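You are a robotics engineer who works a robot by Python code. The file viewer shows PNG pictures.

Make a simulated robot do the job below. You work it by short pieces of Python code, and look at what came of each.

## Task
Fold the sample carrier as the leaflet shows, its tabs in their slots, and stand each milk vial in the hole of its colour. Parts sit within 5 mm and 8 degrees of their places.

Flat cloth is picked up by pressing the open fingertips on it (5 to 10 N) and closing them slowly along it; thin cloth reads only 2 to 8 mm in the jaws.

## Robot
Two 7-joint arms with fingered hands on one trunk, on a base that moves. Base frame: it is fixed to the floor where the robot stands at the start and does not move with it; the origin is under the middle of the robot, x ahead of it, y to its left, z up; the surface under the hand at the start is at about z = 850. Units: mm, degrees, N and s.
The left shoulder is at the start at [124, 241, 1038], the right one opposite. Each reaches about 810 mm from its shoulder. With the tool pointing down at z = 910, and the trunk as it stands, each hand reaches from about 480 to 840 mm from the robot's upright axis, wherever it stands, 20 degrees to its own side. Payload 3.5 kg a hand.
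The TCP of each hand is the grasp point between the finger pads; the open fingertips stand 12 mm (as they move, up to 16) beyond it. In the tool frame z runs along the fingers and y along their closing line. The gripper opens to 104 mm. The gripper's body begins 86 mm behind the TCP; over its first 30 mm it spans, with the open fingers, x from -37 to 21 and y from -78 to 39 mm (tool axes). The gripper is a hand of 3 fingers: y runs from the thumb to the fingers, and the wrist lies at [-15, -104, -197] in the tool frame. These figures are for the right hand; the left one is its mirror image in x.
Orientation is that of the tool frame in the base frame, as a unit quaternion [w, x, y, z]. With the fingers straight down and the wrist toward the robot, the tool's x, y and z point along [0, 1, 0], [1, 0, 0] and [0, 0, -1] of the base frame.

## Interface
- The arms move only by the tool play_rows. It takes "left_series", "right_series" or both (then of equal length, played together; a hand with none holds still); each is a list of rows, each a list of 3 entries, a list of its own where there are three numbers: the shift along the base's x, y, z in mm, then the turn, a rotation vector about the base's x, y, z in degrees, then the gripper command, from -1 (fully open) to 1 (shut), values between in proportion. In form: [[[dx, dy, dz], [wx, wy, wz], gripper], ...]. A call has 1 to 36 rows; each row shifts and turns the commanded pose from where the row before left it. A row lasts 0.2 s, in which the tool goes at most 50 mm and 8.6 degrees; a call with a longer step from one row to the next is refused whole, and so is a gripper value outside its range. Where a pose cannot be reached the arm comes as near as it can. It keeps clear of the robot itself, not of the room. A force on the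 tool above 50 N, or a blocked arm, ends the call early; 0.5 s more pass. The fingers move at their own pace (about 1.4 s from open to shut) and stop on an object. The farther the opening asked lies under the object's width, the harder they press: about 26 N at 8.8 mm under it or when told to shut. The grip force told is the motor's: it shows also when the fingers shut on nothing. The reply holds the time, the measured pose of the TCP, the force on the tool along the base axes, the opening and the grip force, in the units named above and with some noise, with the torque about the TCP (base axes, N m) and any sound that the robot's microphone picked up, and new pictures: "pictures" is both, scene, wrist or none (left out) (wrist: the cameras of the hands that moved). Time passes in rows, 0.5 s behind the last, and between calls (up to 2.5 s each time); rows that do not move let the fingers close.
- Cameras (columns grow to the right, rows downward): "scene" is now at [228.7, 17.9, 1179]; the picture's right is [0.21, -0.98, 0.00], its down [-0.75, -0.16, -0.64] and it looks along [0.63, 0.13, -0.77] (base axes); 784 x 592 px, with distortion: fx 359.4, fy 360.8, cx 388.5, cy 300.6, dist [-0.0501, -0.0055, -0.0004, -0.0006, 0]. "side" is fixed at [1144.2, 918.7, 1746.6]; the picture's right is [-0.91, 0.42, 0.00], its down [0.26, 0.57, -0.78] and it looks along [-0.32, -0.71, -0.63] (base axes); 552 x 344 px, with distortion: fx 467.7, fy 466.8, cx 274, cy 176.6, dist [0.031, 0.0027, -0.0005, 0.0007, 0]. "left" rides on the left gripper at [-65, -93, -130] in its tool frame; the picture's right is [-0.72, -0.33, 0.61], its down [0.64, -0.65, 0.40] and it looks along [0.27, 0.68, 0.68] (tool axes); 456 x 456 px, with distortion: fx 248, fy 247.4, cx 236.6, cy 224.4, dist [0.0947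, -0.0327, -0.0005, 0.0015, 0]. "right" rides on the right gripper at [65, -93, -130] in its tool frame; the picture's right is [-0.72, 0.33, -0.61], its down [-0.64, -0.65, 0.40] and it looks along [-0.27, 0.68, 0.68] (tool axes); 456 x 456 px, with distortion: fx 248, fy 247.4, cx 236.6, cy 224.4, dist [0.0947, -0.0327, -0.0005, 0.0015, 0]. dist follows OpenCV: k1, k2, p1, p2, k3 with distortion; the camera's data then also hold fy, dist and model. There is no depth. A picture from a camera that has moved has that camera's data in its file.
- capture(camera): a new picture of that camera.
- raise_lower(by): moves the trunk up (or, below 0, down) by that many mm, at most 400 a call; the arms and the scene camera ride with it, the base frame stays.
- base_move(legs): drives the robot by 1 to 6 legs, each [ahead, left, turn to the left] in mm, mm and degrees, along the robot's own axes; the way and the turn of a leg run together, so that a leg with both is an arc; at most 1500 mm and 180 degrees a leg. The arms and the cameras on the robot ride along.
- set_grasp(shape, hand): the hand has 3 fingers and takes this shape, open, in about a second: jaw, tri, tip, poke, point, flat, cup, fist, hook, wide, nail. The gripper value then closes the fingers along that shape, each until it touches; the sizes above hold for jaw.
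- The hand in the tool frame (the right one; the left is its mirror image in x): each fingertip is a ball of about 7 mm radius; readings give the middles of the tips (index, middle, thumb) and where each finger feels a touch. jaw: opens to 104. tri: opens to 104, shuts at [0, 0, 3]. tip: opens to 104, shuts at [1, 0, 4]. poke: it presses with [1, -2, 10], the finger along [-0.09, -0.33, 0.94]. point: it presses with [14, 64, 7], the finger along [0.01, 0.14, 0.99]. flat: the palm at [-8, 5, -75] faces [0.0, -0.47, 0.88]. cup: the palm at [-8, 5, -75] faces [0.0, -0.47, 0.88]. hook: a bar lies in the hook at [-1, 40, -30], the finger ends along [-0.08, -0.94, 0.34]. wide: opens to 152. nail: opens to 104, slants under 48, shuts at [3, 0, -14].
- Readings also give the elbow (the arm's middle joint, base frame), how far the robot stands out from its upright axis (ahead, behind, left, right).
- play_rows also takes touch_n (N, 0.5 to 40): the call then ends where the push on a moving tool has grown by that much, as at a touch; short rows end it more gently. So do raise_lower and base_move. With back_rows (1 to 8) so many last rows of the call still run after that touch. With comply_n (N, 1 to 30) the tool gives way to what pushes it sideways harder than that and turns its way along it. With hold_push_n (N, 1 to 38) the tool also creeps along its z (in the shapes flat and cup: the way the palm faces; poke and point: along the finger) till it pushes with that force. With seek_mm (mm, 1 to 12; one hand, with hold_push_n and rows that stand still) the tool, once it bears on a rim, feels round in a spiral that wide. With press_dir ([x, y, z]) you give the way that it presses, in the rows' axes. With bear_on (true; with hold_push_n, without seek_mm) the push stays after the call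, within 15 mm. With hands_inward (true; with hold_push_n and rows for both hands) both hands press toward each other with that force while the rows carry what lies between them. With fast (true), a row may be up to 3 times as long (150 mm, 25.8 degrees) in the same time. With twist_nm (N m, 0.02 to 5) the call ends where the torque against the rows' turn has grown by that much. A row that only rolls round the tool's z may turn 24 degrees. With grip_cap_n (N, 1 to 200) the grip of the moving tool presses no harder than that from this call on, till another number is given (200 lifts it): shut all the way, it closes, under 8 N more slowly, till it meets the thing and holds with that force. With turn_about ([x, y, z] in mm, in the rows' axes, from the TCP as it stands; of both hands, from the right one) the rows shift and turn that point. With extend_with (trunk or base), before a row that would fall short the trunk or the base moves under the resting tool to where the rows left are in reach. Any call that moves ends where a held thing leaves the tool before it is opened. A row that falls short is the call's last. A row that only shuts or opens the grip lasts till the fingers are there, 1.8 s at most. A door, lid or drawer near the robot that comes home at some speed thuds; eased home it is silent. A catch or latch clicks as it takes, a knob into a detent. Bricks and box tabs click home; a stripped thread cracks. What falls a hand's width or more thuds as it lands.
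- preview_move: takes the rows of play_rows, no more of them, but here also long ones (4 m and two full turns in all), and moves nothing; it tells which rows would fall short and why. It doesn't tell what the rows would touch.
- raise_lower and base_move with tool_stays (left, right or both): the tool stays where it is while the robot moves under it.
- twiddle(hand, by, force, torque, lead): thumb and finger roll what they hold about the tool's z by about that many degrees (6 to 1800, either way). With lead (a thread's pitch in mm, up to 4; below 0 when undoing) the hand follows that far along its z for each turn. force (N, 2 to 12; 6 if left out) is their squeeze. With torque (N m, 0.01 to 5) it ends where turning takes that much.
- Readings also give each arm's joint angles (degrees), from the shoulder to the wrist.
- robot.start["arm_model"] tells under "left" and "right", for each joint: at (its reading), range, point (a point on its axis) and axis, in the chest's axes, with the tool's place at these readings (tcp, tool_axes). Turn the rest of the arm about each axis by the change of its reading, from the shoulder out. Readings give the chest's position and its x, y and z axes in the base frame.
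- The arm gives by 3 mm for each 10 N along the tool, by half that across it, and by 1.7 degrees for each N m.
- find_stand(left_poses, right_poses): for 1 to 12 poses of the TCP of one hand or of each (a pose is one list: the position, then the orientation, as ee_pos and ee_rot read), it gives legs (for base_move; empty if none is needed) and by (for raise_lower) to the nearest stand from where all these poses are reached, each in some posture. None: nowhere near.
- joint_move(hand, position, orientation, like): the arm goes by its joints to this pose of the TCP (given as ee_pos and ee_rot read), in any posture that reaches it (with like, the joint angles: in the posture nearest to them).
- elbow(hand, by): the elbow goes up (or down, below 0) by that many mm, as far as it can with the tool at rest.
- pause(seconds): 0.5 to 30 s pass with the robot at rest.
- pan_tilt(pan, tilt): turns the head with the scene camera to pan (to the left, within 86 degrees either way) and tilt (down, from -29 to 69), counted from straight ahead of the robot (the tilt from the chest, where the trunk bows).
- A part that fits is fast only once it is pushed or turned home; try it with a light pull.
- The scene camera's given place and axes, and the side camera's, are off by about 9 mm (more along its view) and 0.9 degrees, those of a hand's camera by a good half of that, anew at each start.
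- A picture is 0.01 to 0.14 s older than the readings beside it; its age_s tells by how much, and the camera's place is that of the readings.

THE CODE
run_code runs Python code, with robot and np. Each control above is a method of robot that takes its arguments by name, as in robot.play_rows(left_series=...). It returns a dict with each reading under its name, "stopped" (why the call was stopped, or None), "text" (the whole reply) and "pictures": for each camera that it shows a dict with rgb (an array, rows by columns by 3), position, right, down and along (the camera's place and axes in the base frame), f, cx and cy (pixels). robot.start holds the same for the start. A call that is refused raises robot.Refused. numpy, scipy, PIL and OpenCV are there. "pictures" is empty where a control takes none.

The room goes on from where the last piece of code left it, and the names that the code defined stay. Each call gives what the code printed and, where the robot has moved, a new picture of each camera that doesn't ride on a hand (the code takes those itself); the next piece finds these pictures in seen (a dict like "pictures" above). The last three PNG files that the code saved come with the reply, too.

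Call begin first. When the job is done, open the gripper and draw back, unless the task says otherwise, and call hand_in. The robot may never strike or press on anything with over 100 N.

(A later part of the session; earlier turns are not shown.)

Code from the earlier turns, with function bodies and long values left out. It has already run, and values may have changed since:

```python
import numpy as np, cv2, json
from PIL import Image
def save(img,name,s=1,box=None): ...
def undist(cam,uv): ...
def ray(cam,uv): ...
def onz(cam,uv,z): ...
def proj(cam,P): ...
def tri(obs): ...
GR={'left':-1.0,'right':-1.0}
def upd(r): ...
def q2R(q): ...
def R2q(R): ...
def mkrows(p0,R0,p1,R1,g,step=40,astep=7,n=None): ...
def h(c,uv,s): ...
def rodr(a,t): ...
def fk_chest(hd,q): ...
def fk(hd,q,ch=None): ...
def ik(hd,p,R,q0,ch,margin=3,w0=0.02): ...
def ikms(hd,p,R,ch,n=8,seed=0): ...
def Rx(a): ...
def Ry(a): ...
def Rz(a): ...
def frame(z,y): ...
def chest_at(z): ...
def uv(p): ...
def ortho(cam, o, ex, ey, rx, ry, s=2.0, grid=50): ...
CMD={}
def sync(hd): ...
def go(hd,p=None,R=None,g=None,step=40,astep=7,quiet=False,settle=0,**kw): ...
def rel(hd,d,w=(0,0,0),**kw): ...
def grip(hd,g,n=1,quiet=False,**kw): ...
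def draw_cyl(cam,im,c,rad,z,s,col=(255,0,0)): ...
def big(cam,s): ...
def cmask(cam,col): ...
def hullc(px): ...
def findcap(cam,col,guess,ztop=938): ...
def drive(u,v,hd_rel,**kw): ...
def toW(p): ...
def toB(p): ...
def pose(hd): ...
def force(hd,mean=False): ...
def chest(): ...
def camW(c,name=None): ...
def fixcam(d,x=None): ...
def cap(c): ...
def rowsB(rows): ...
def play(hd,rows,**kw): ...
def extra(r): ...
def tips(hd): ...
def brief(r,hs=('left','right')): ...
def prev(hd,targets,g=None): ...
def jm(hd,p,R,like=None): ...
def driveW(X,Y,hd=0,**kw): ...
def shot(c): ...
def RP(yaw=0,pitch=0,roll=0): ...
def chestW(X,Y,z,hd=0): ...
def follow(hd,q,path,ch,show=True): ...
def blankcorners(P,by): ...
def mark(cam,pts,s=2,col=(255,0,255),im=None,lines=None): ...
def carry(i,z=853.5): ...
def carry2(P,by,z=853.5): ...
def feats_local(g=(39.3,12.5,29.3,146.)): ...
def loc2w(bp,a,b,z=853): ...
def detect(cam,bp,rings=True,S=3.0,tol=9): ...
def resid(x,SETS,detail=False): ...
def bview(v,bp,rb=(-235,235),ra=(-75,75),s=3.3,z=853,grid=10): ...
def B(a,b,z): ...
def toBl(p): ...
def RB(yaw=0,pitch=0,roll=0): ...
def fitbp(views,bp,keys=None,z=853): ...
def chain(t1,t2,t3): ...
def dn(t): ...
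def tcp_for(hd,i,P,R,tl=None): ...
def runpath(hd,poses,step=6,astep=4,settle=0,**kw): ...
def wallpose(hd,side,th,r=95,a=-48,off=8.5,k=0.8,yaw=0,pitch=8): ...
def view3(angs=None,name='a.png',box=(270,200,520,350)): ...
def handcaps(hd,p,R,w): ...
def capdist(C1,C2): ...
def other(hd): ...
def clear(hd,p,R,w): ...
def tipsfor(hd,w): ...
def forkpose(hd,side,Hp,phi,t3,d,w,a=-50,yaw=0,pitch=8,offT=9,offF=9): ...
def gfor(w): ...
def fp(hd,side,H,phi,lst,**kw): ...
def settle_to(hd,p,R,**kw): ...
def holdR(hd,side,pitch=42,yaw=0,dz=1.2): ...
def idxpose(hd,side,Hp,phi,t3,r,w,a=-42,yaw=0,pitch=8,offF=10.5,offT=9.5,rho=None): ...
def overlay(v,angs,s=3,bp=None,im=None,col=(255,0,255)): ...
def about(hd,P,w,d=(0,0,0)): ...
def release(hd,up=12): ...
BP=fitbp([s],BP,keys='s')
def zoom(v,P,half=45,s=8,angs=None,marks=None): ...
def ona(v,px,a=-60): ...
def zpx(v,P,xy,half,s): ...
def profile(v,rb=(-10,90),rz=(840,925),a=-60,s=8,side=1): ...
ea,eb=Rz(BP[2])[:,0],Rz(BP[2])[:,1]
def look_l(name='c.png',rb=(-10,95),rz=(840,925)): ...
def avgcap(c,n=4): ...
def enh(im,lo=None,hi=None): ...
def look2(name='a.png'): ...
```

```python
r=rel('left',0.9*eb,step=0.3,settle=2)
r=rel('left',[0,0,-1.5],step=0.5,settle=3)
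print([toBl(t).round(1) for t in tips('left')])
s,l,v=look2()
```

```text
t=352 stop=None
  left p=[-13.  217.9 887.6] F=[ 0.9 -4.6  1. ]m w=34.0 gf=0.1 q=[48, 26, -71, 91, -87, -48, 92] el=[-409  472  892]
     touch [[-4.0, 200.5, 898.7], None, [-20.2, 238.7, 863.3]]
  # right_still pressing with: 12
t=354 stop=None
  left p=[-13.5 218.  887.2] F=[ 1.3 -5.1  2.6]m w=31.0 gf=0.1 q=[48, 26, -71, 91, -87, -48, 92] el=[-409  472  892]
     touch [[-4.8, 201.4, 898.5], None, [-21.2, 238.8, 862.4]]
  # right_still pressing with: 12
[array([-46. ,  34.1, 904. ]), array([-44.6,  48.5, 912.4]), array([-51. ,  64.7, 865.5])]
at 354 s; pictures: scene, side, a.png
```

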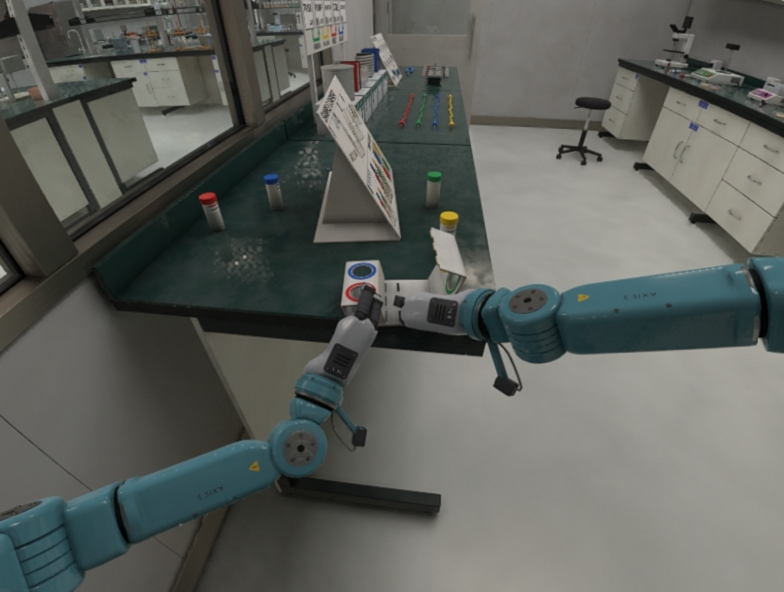

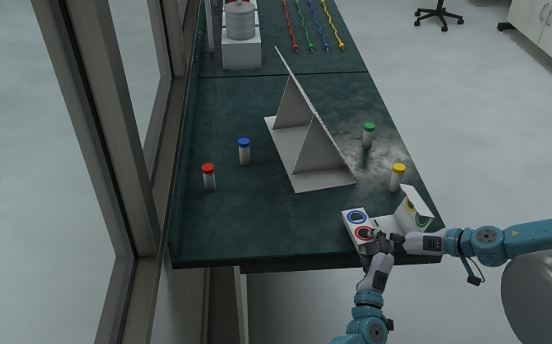

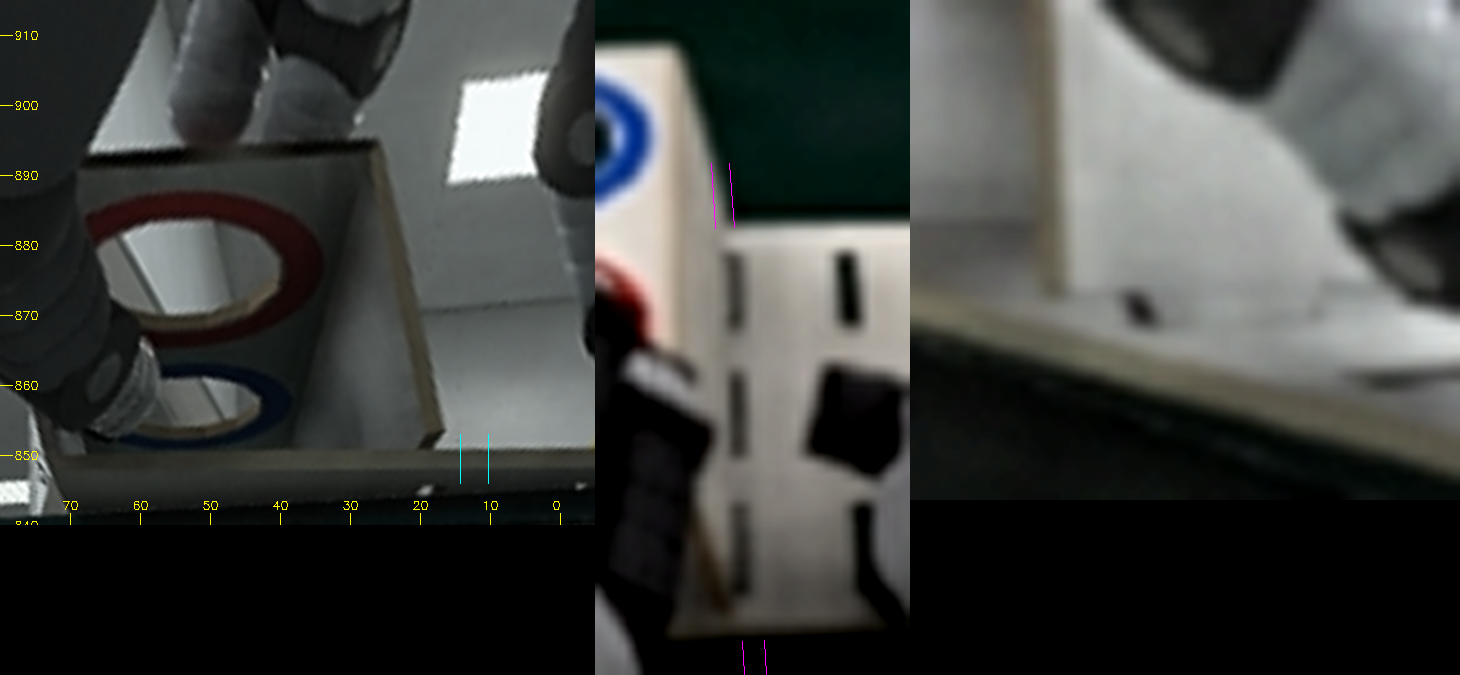

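```python
r=rel('left',-2.5*eb,step=0.3,settle=3)
print([toBl(t).round(1) for t in tips('left')])
s,l,v=look2()
```

```text
t=357 stop=None
  left p=[-11.9 217.7 886.8] F=[-1.4 -2.3  3. ]m w=34.8 gf=0.1 q=[48, 26, -71, 91, -87, -48, 92] el=[-405  471  891]
     touch [[-4.1, 201.2, 897.8], None, [-20.5, 239.7, 861.2]]
  # right_still pressing with: 12
  # heard: click, click, click
[array([-45.1,  32.9, 903.9]), array([-43.1,  47.9, 912. ]), array([-50.3,  64.3, 863. ])]
at 357 s; pictures: scene, side, a.png
```

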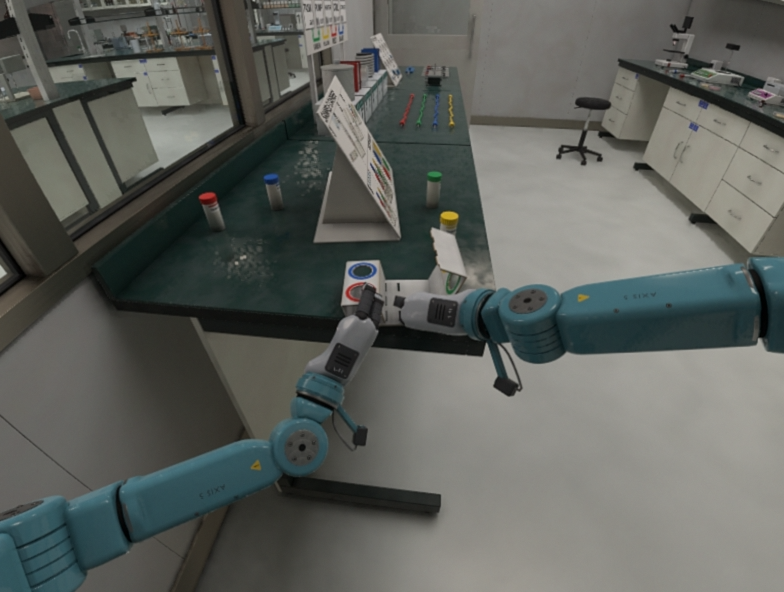

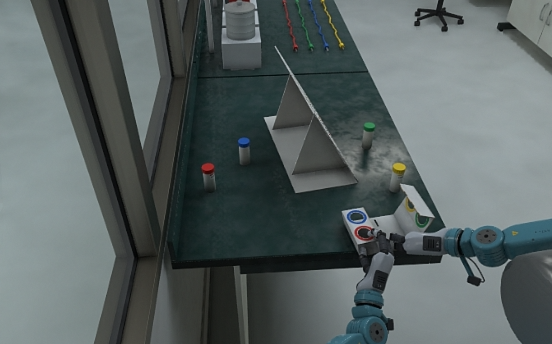

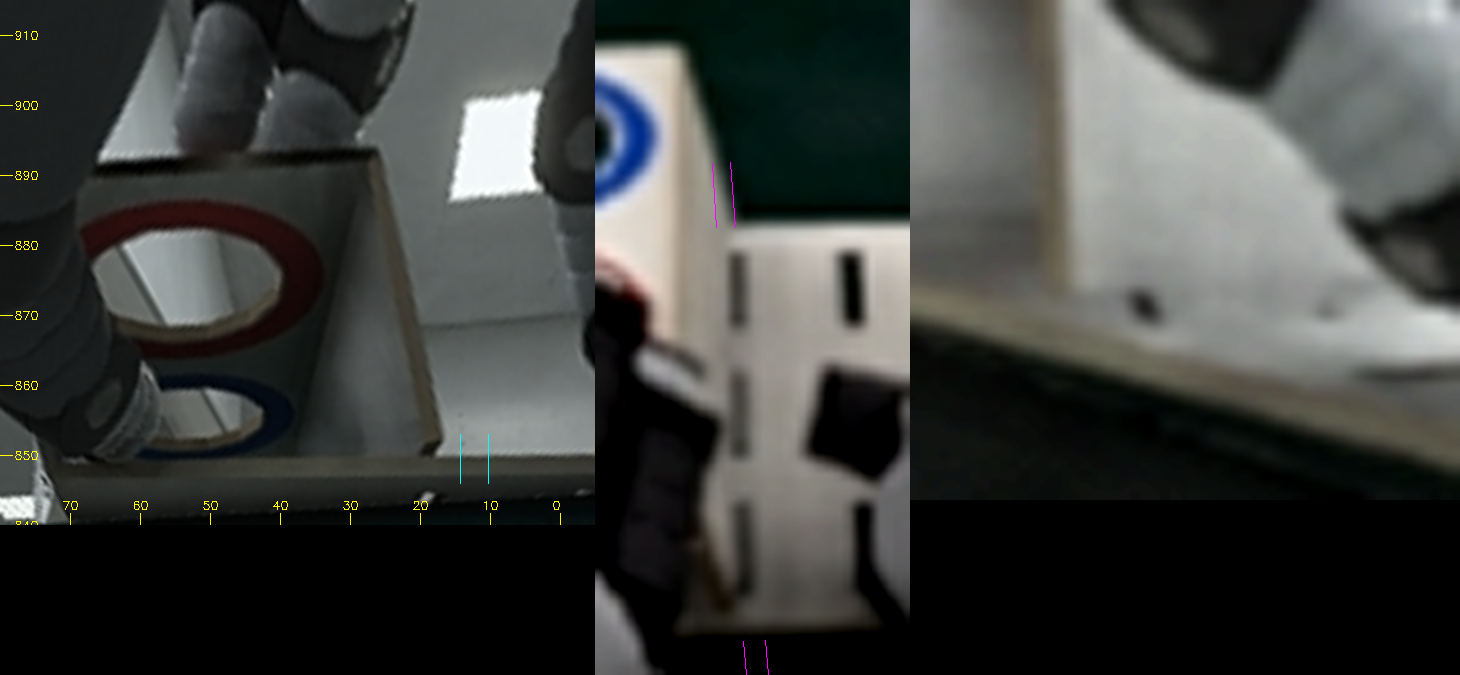

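```python
r=rel('left',-6*eb+[0,0,-1.5],step=0.6,settle=3)
print([toBl(t).round(1) for t in tips('left')],clear('left',*pose('left'),34))
s,l,v=look2()
```

```text
t=360 stop=None
  left p=[ -9.9 213.  885.8] F=[-0.1  1.4  3. ]m w=34.5 gf=0.0 q=[48, 25, -71, 90, -87, -48, 92] el=[-403  464  890]
     touch [[-1.6, 196.3, 897.8], None, None]
  # right_still pressing with: 12
[array([-44. ,  27.9, 902.9]), array([-42. ,  42.8, 911. ]), array([-49.7,  58.9, 864.2])] (21.6, 4, 6)
at 360 s; pictures: scene, side, a.png
```

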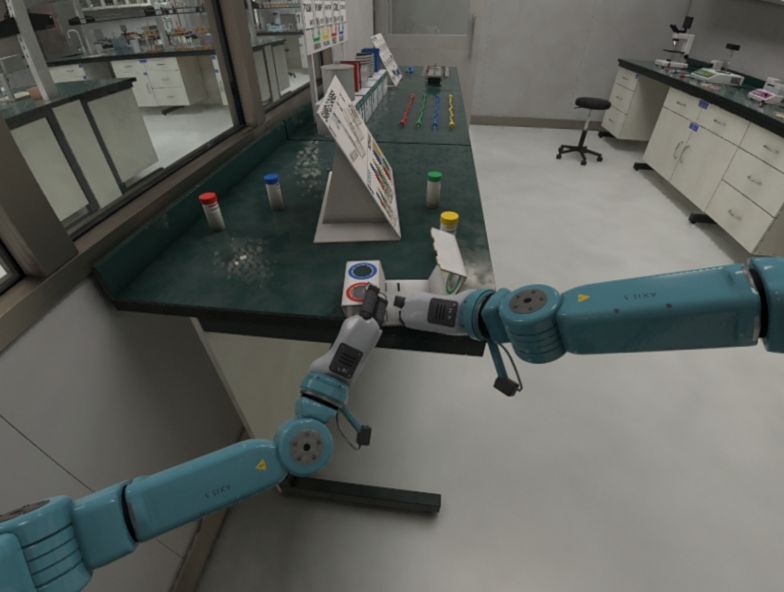

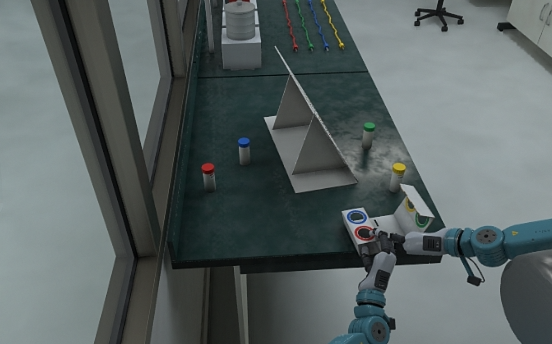

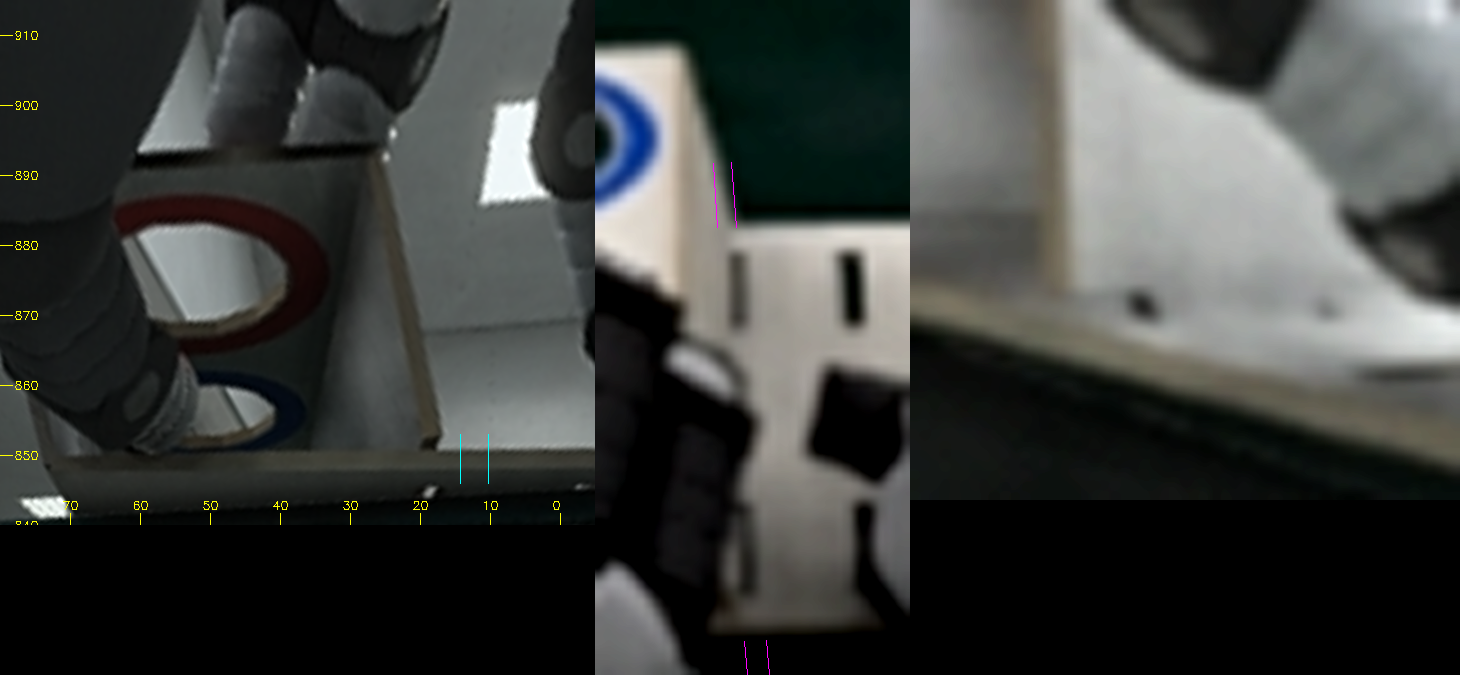

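```python
r=rel('left',[0,0,9],step=1.5,settle=3)
s,l,v=look2()
r=rel('left',-40*ea,step=8,settle=3)
s,l,v=view3({1:(78,100,82),-1:(68,2,87)},name='c.png',box=(290,170,550,350))
```

```text
t=362 stop=None
  left p=[-11.7 212.1 893.1] F=[ 0.2 -0.  -0. ]m w=33.5 gf=0.1 q=[48, 25, -70, 92, -85, -47, 90] el=[-402  465  888]
  # right_still pressing with: 12
t=364 stop=None
  left p=[-50.5 204.8 893.3] F=[ 0.  -0.1 -0.1]m w=33.5 gf=0.2 q=[45, 28, -71, 100, -84, -50, 84] el=[-423  474  884]
  # right_still pressing with: 12
at 364 s; pictures: scene, side, a.png, c.png, b.png
```

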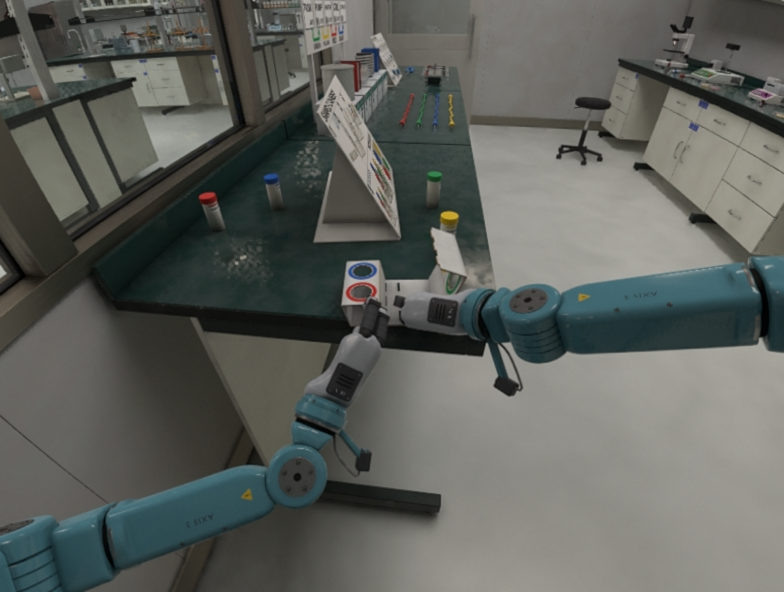

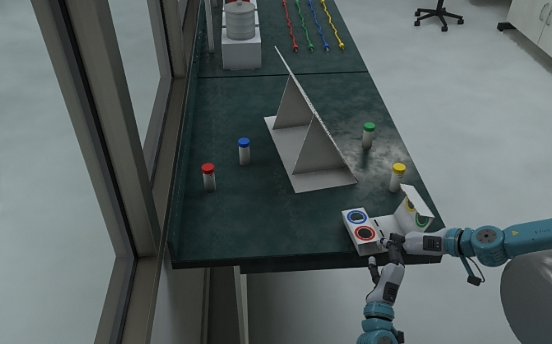

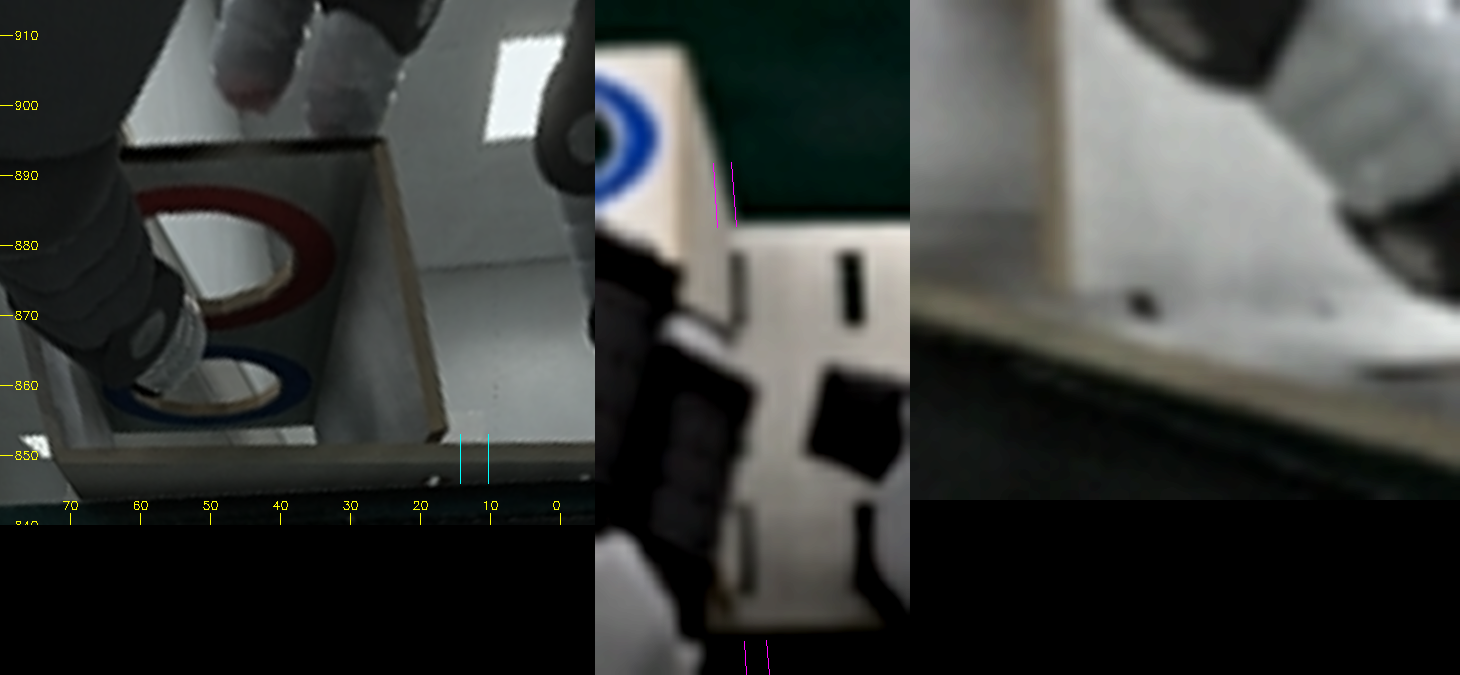

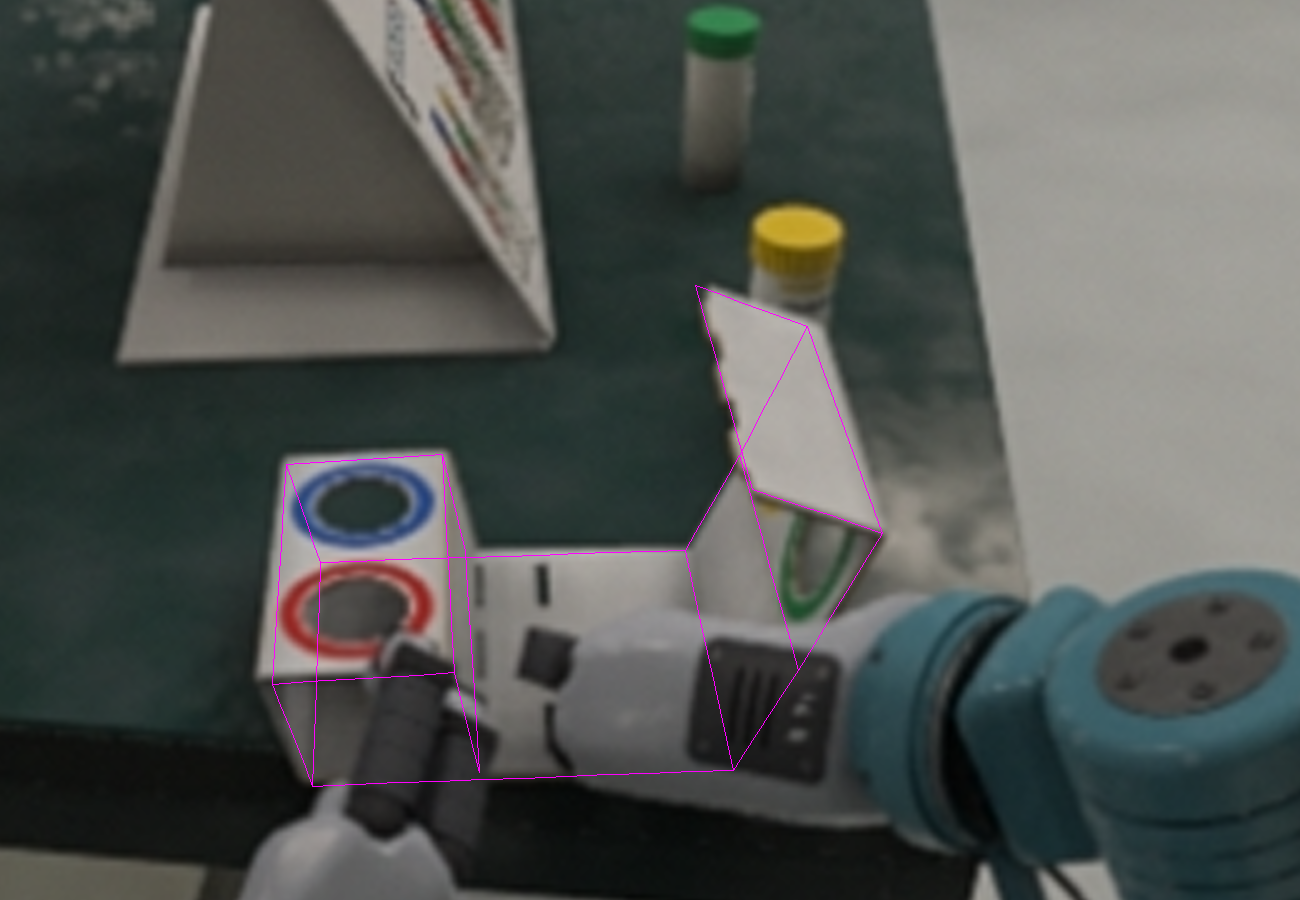

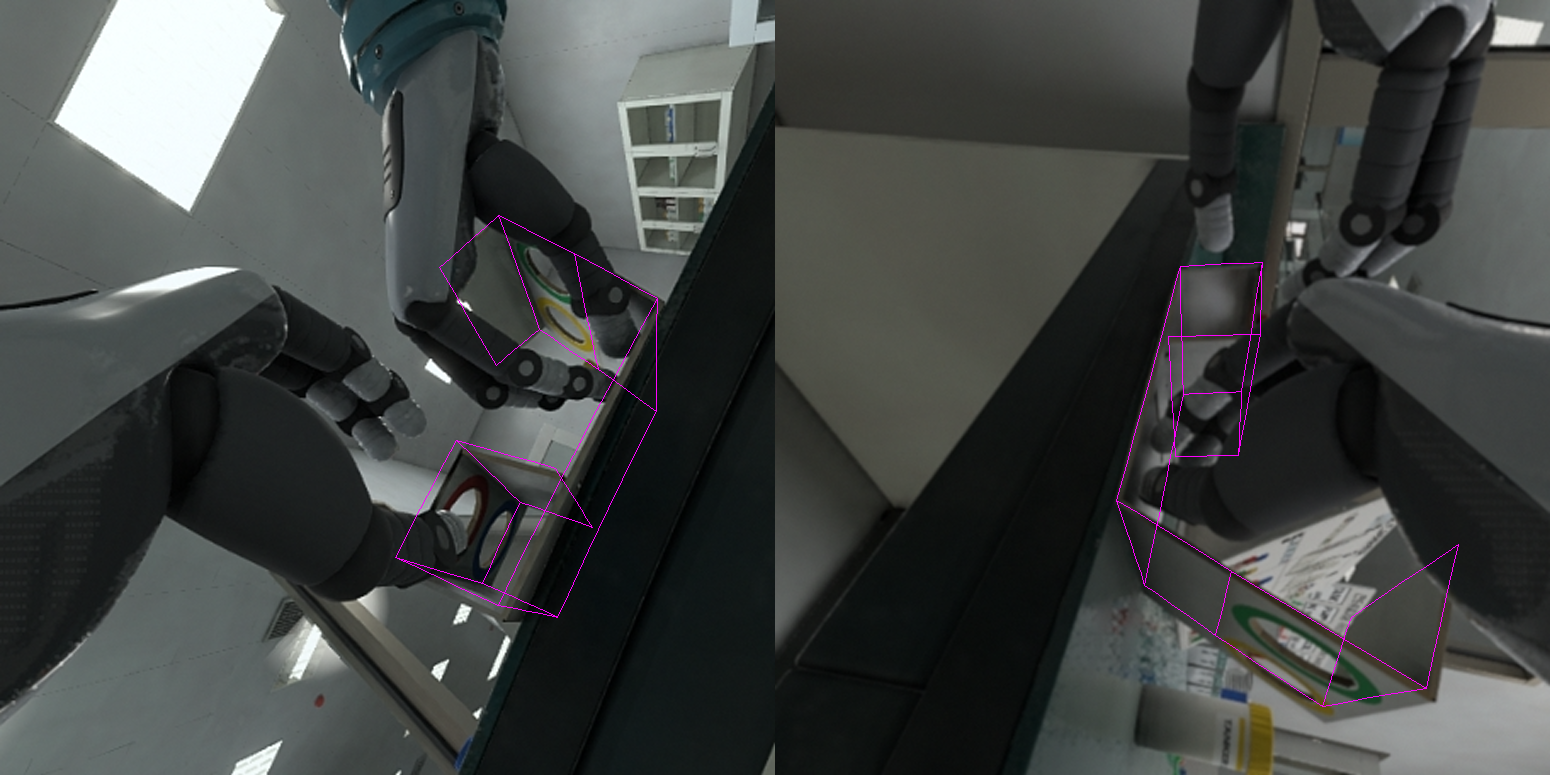

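```python
r=grip('right',GR['right'],n=6,hold_push_n=16,press_dir=[0,0,-1],bear_on=True)
w=12
Rp=RB(0,9,30);tl=tipsfor('left',w)
def ip(a,b,z,R=Rp,w=12,hd='left'): return B(a,b,z)-R@tipsfor(hd,w)[0]
print([toBl(ip(-46,94,889)+Rp@t).round(1) for t in tl])
r=runpath('left',[(CMD['left'][0]-10*ea,CMD['left'][1]),(ip(-95,98,889),Rp,gfor(w)),(ip(-46,98,889),Rp)],step=10,settle=3);brief(r,('left',))
print([toBl(t).round(1) for t in tips('left')])
s,l,v=view3({1:(76,101,82),-1:(68,2,87)},name='c.png',box=(290,170,550,350))
```

```text
t=366 stop=None
  right p=[  9.1 126.  866. ] F=[-1.4  0.8 14.8]m w=7.9 gf=0.1 q=[105, 32, -118, 98, -5, -21, 48] el=[-219 -236 1111]
     touch [[11.7, 139.6, 853.0], None, None]
  # right_still pressing with: 16
[array([-46.,  94., 889.]), array([-44.8, 108.6, 897.7]), array([-50.1, 112.5, 869.3])]
t=369 stop=None
  left p=[-20.7 273.3 882.4] F=[ 0.6 -0.   0.1]m w=11.8 gf=0.1 q=[45, 31, -68, 95, -85, -51, 90] el=[-424  496  891]
  # right_still pressing with: 16
[array([-44.1,  96.4, 890.4]), array([-43.4, 110.9, 898.5]), array([-48. , 113.9, 870. ])]
at 369 s; pictures: scene, side, c.png, b.png
```

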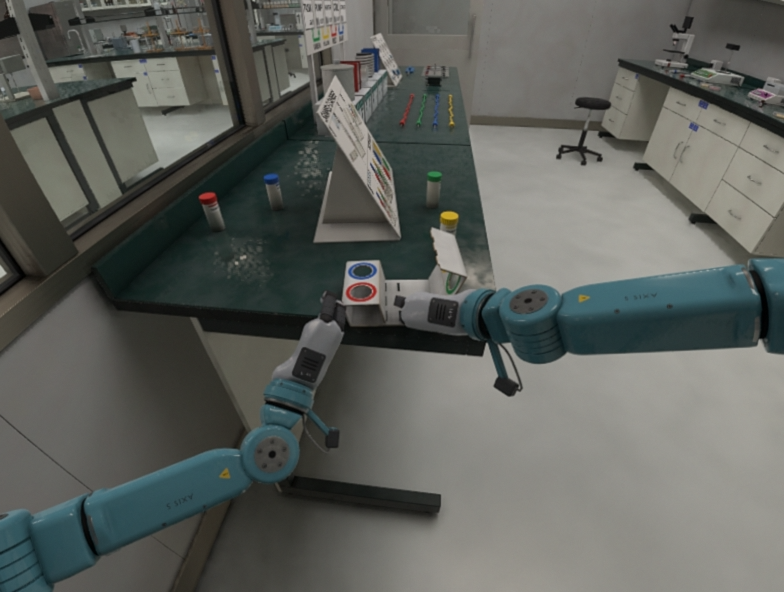

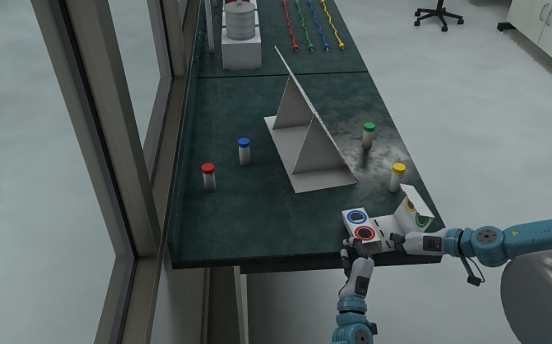

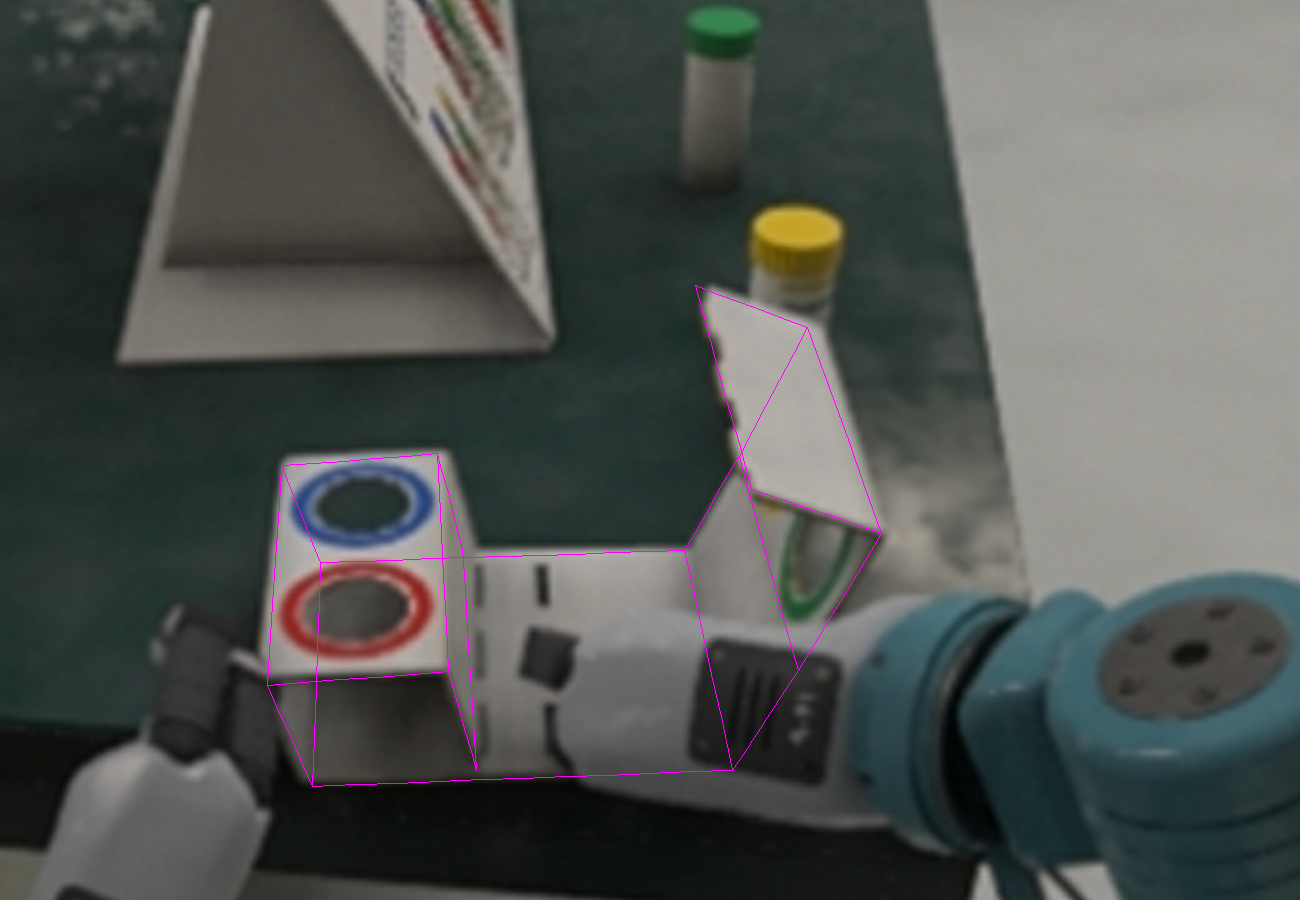

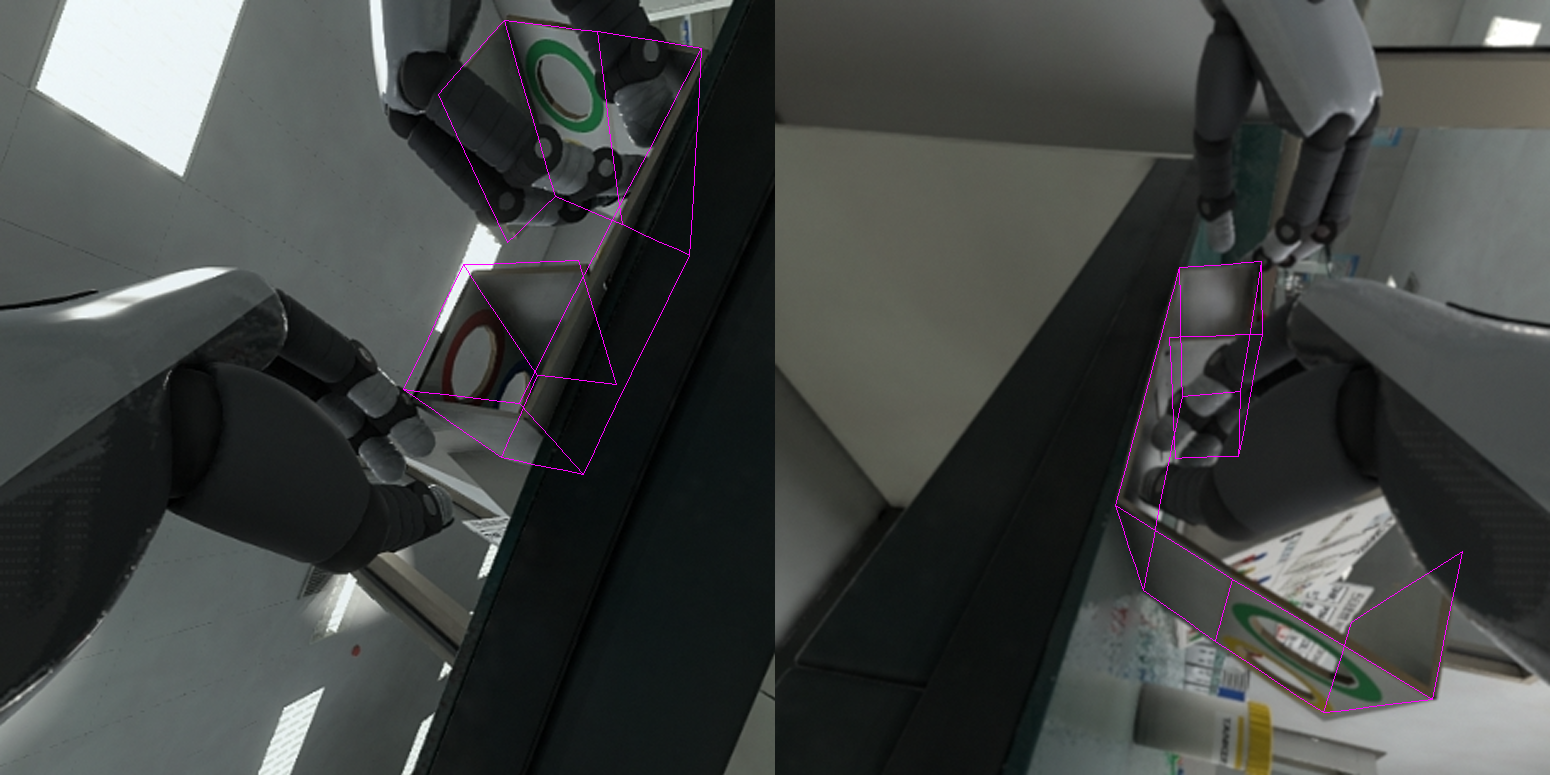

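```python
def look3(name='a.png',rb=(-5,95)):
    s=avgcap('scene',3);v=avgcap('right',3);l=avgcap('left',3)
    S=enh(cv2.resize(s['rgb'][252:332,338:405],None,fx=8,fy=8,interpolation=cv2.INTER_CUBIC),20,190)
    V=np.rot90(enh(cv2.resize(v['rgb'][145:240,212:292],None,fx=6,fy=6,interpolation=cv2.INTER_CUBIC),10,130),1)
    P=enh(profile(l,rb,(838,915),s=7),0,170)
    H=S.shape[0]
    pad=lambda im:np.vstack([im,np.zeros((H-im.shape[0],im.shape[1],3),np.uint8)])
    Image.fromarray(np.hstack([pad(P),S,pad(V)])).save(name)
    return s,l,v
s,l,v=look3()
print(toBl(l['position']))
```

```text
[-191.2   96.4  797.1]
at 369 s; pictures: a.png
```

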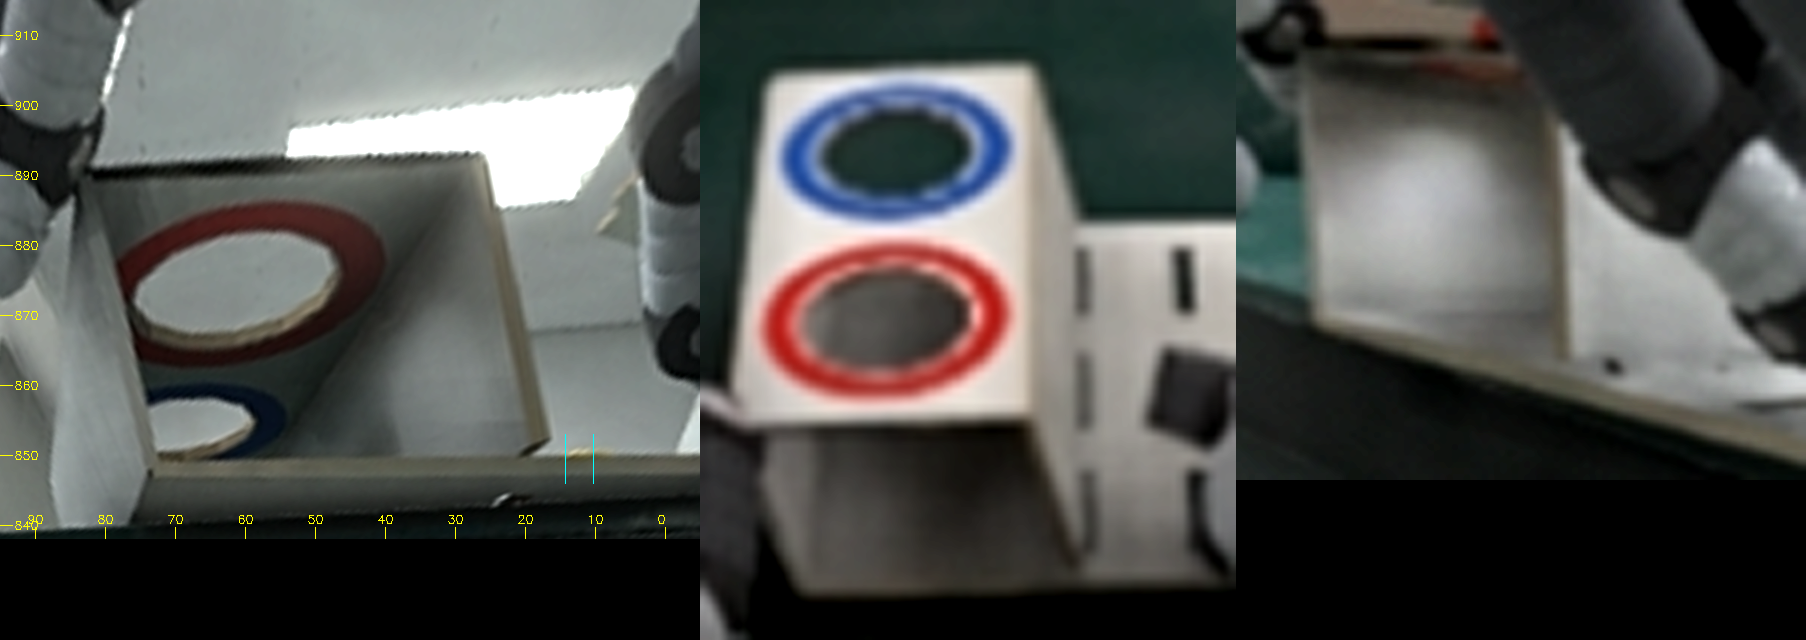

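```python
r=rel('left',[0,0,-3],step=2,quiet=True)
for i in range(5):
    r=rel('left',-3*eb,step=1,settle=3,quiet=True)
    F=force('left',True);print(toBl(tips('left')[0]).round(1),(Rz(-BP[2])@F).round(1),r['left_touch'],extra(r),r['stopped'])
    if np.linalg.norm(F)>7.5: break
s,l,v=look3()
```

```text
[-45.3  96.2 886.1] [-1.   5.2  0.9] [[-12.4, 24.3, -7.8], None, None] ['right_still pressing with: 16'] None
[-45.5  91.2 886.9] [-1.4  4.9  0.2] [[-11.1, 23.2, -3.9], None, None] ['right_still pressing with: 16'] None
[-45.9  90.4 887.7] [-1.5  6.3  0.4] [[-11.7, 23.3, -1.8], None, None] ['right_still pressing with: 16'] None
[-46.5  86.3 885.7] [-1.4  7.5 -0.7] [[-11.2, 19.4, 2.4], None, None] ['right_still pressing with: 16'] None
at 376 s; pictures: scene, side, a.png
```

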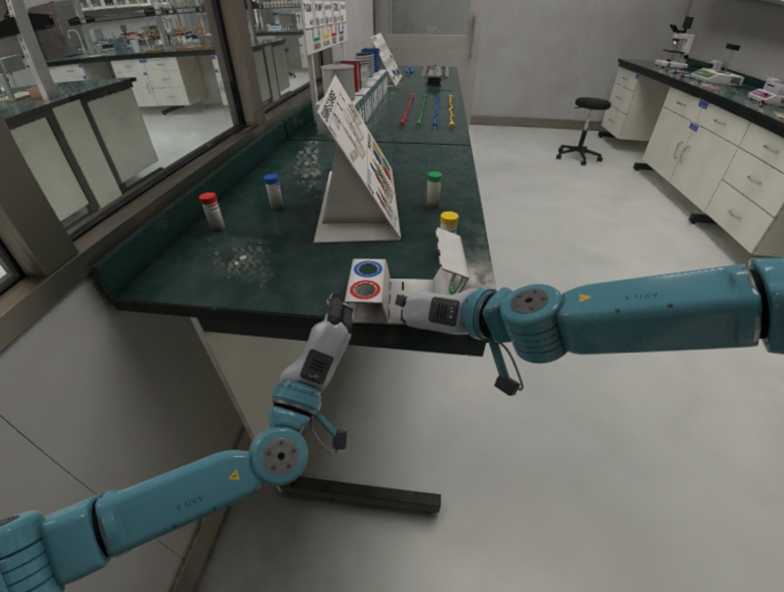

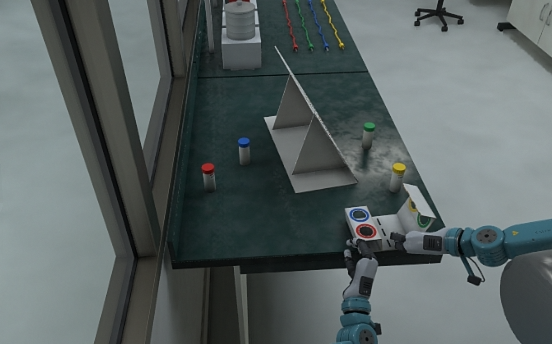

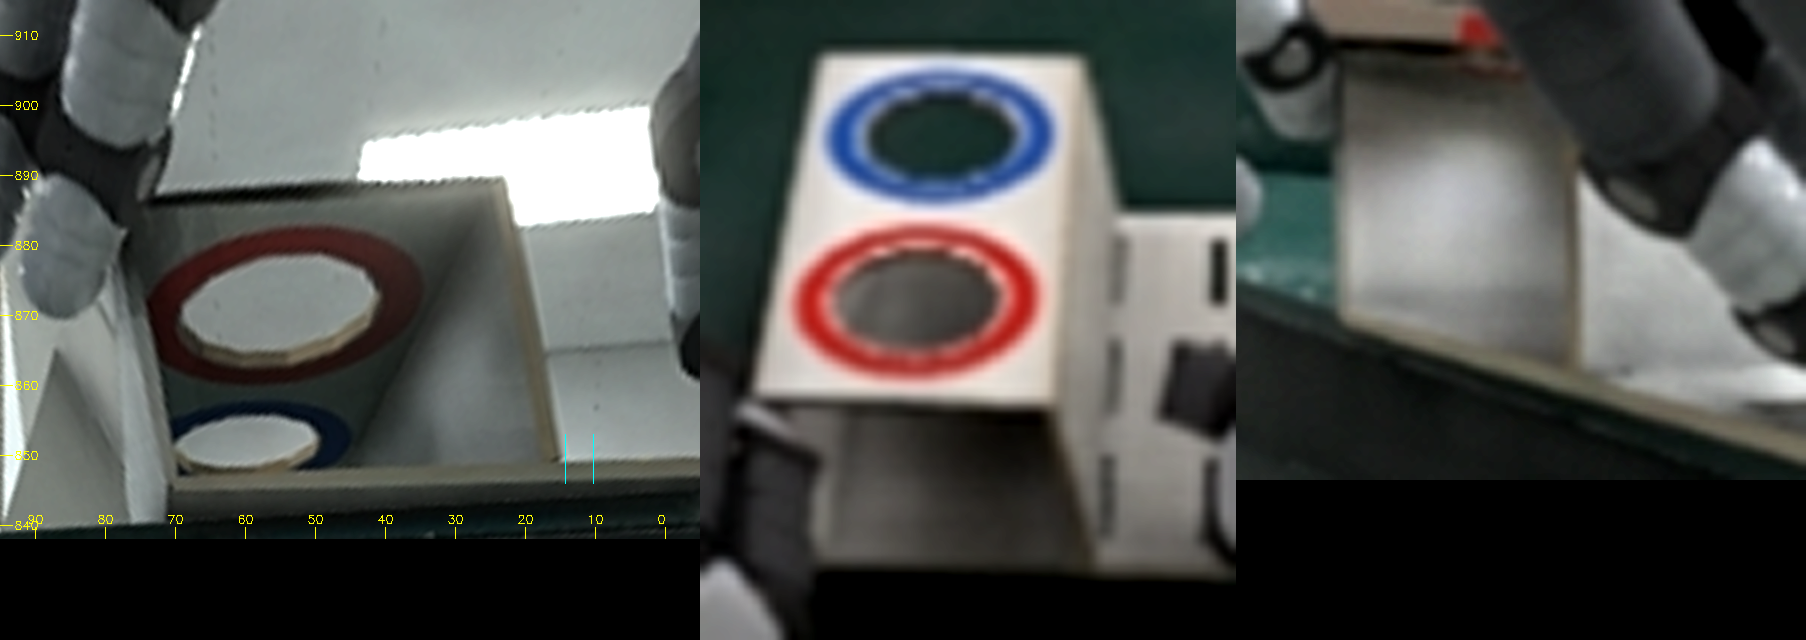

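```python
r=rel('left',14*eb,step=3,settle=3)
s=avgcap('scene',3)
BP_old=BP.copy() if hasattr(BP,'copy') else BP
S=overlay(s,{1:(77,101,82),-1:(68,2,87)},6)[200*6:340*6,320*6:490*6]
Image.fromarray(S).save('a.png')
```

```text
t=379 stop=None
  left p=[-21.8 274.  880.2] F=[ 0.3 -0.2  0.1]m w=12.0 gf=0.0 q=[46, 32, -69, 94, -85, -52, 90] el=[-427  495  895]
  # right_still pressing with: 16
at 379 s; pictures: scene, side, a.png
```

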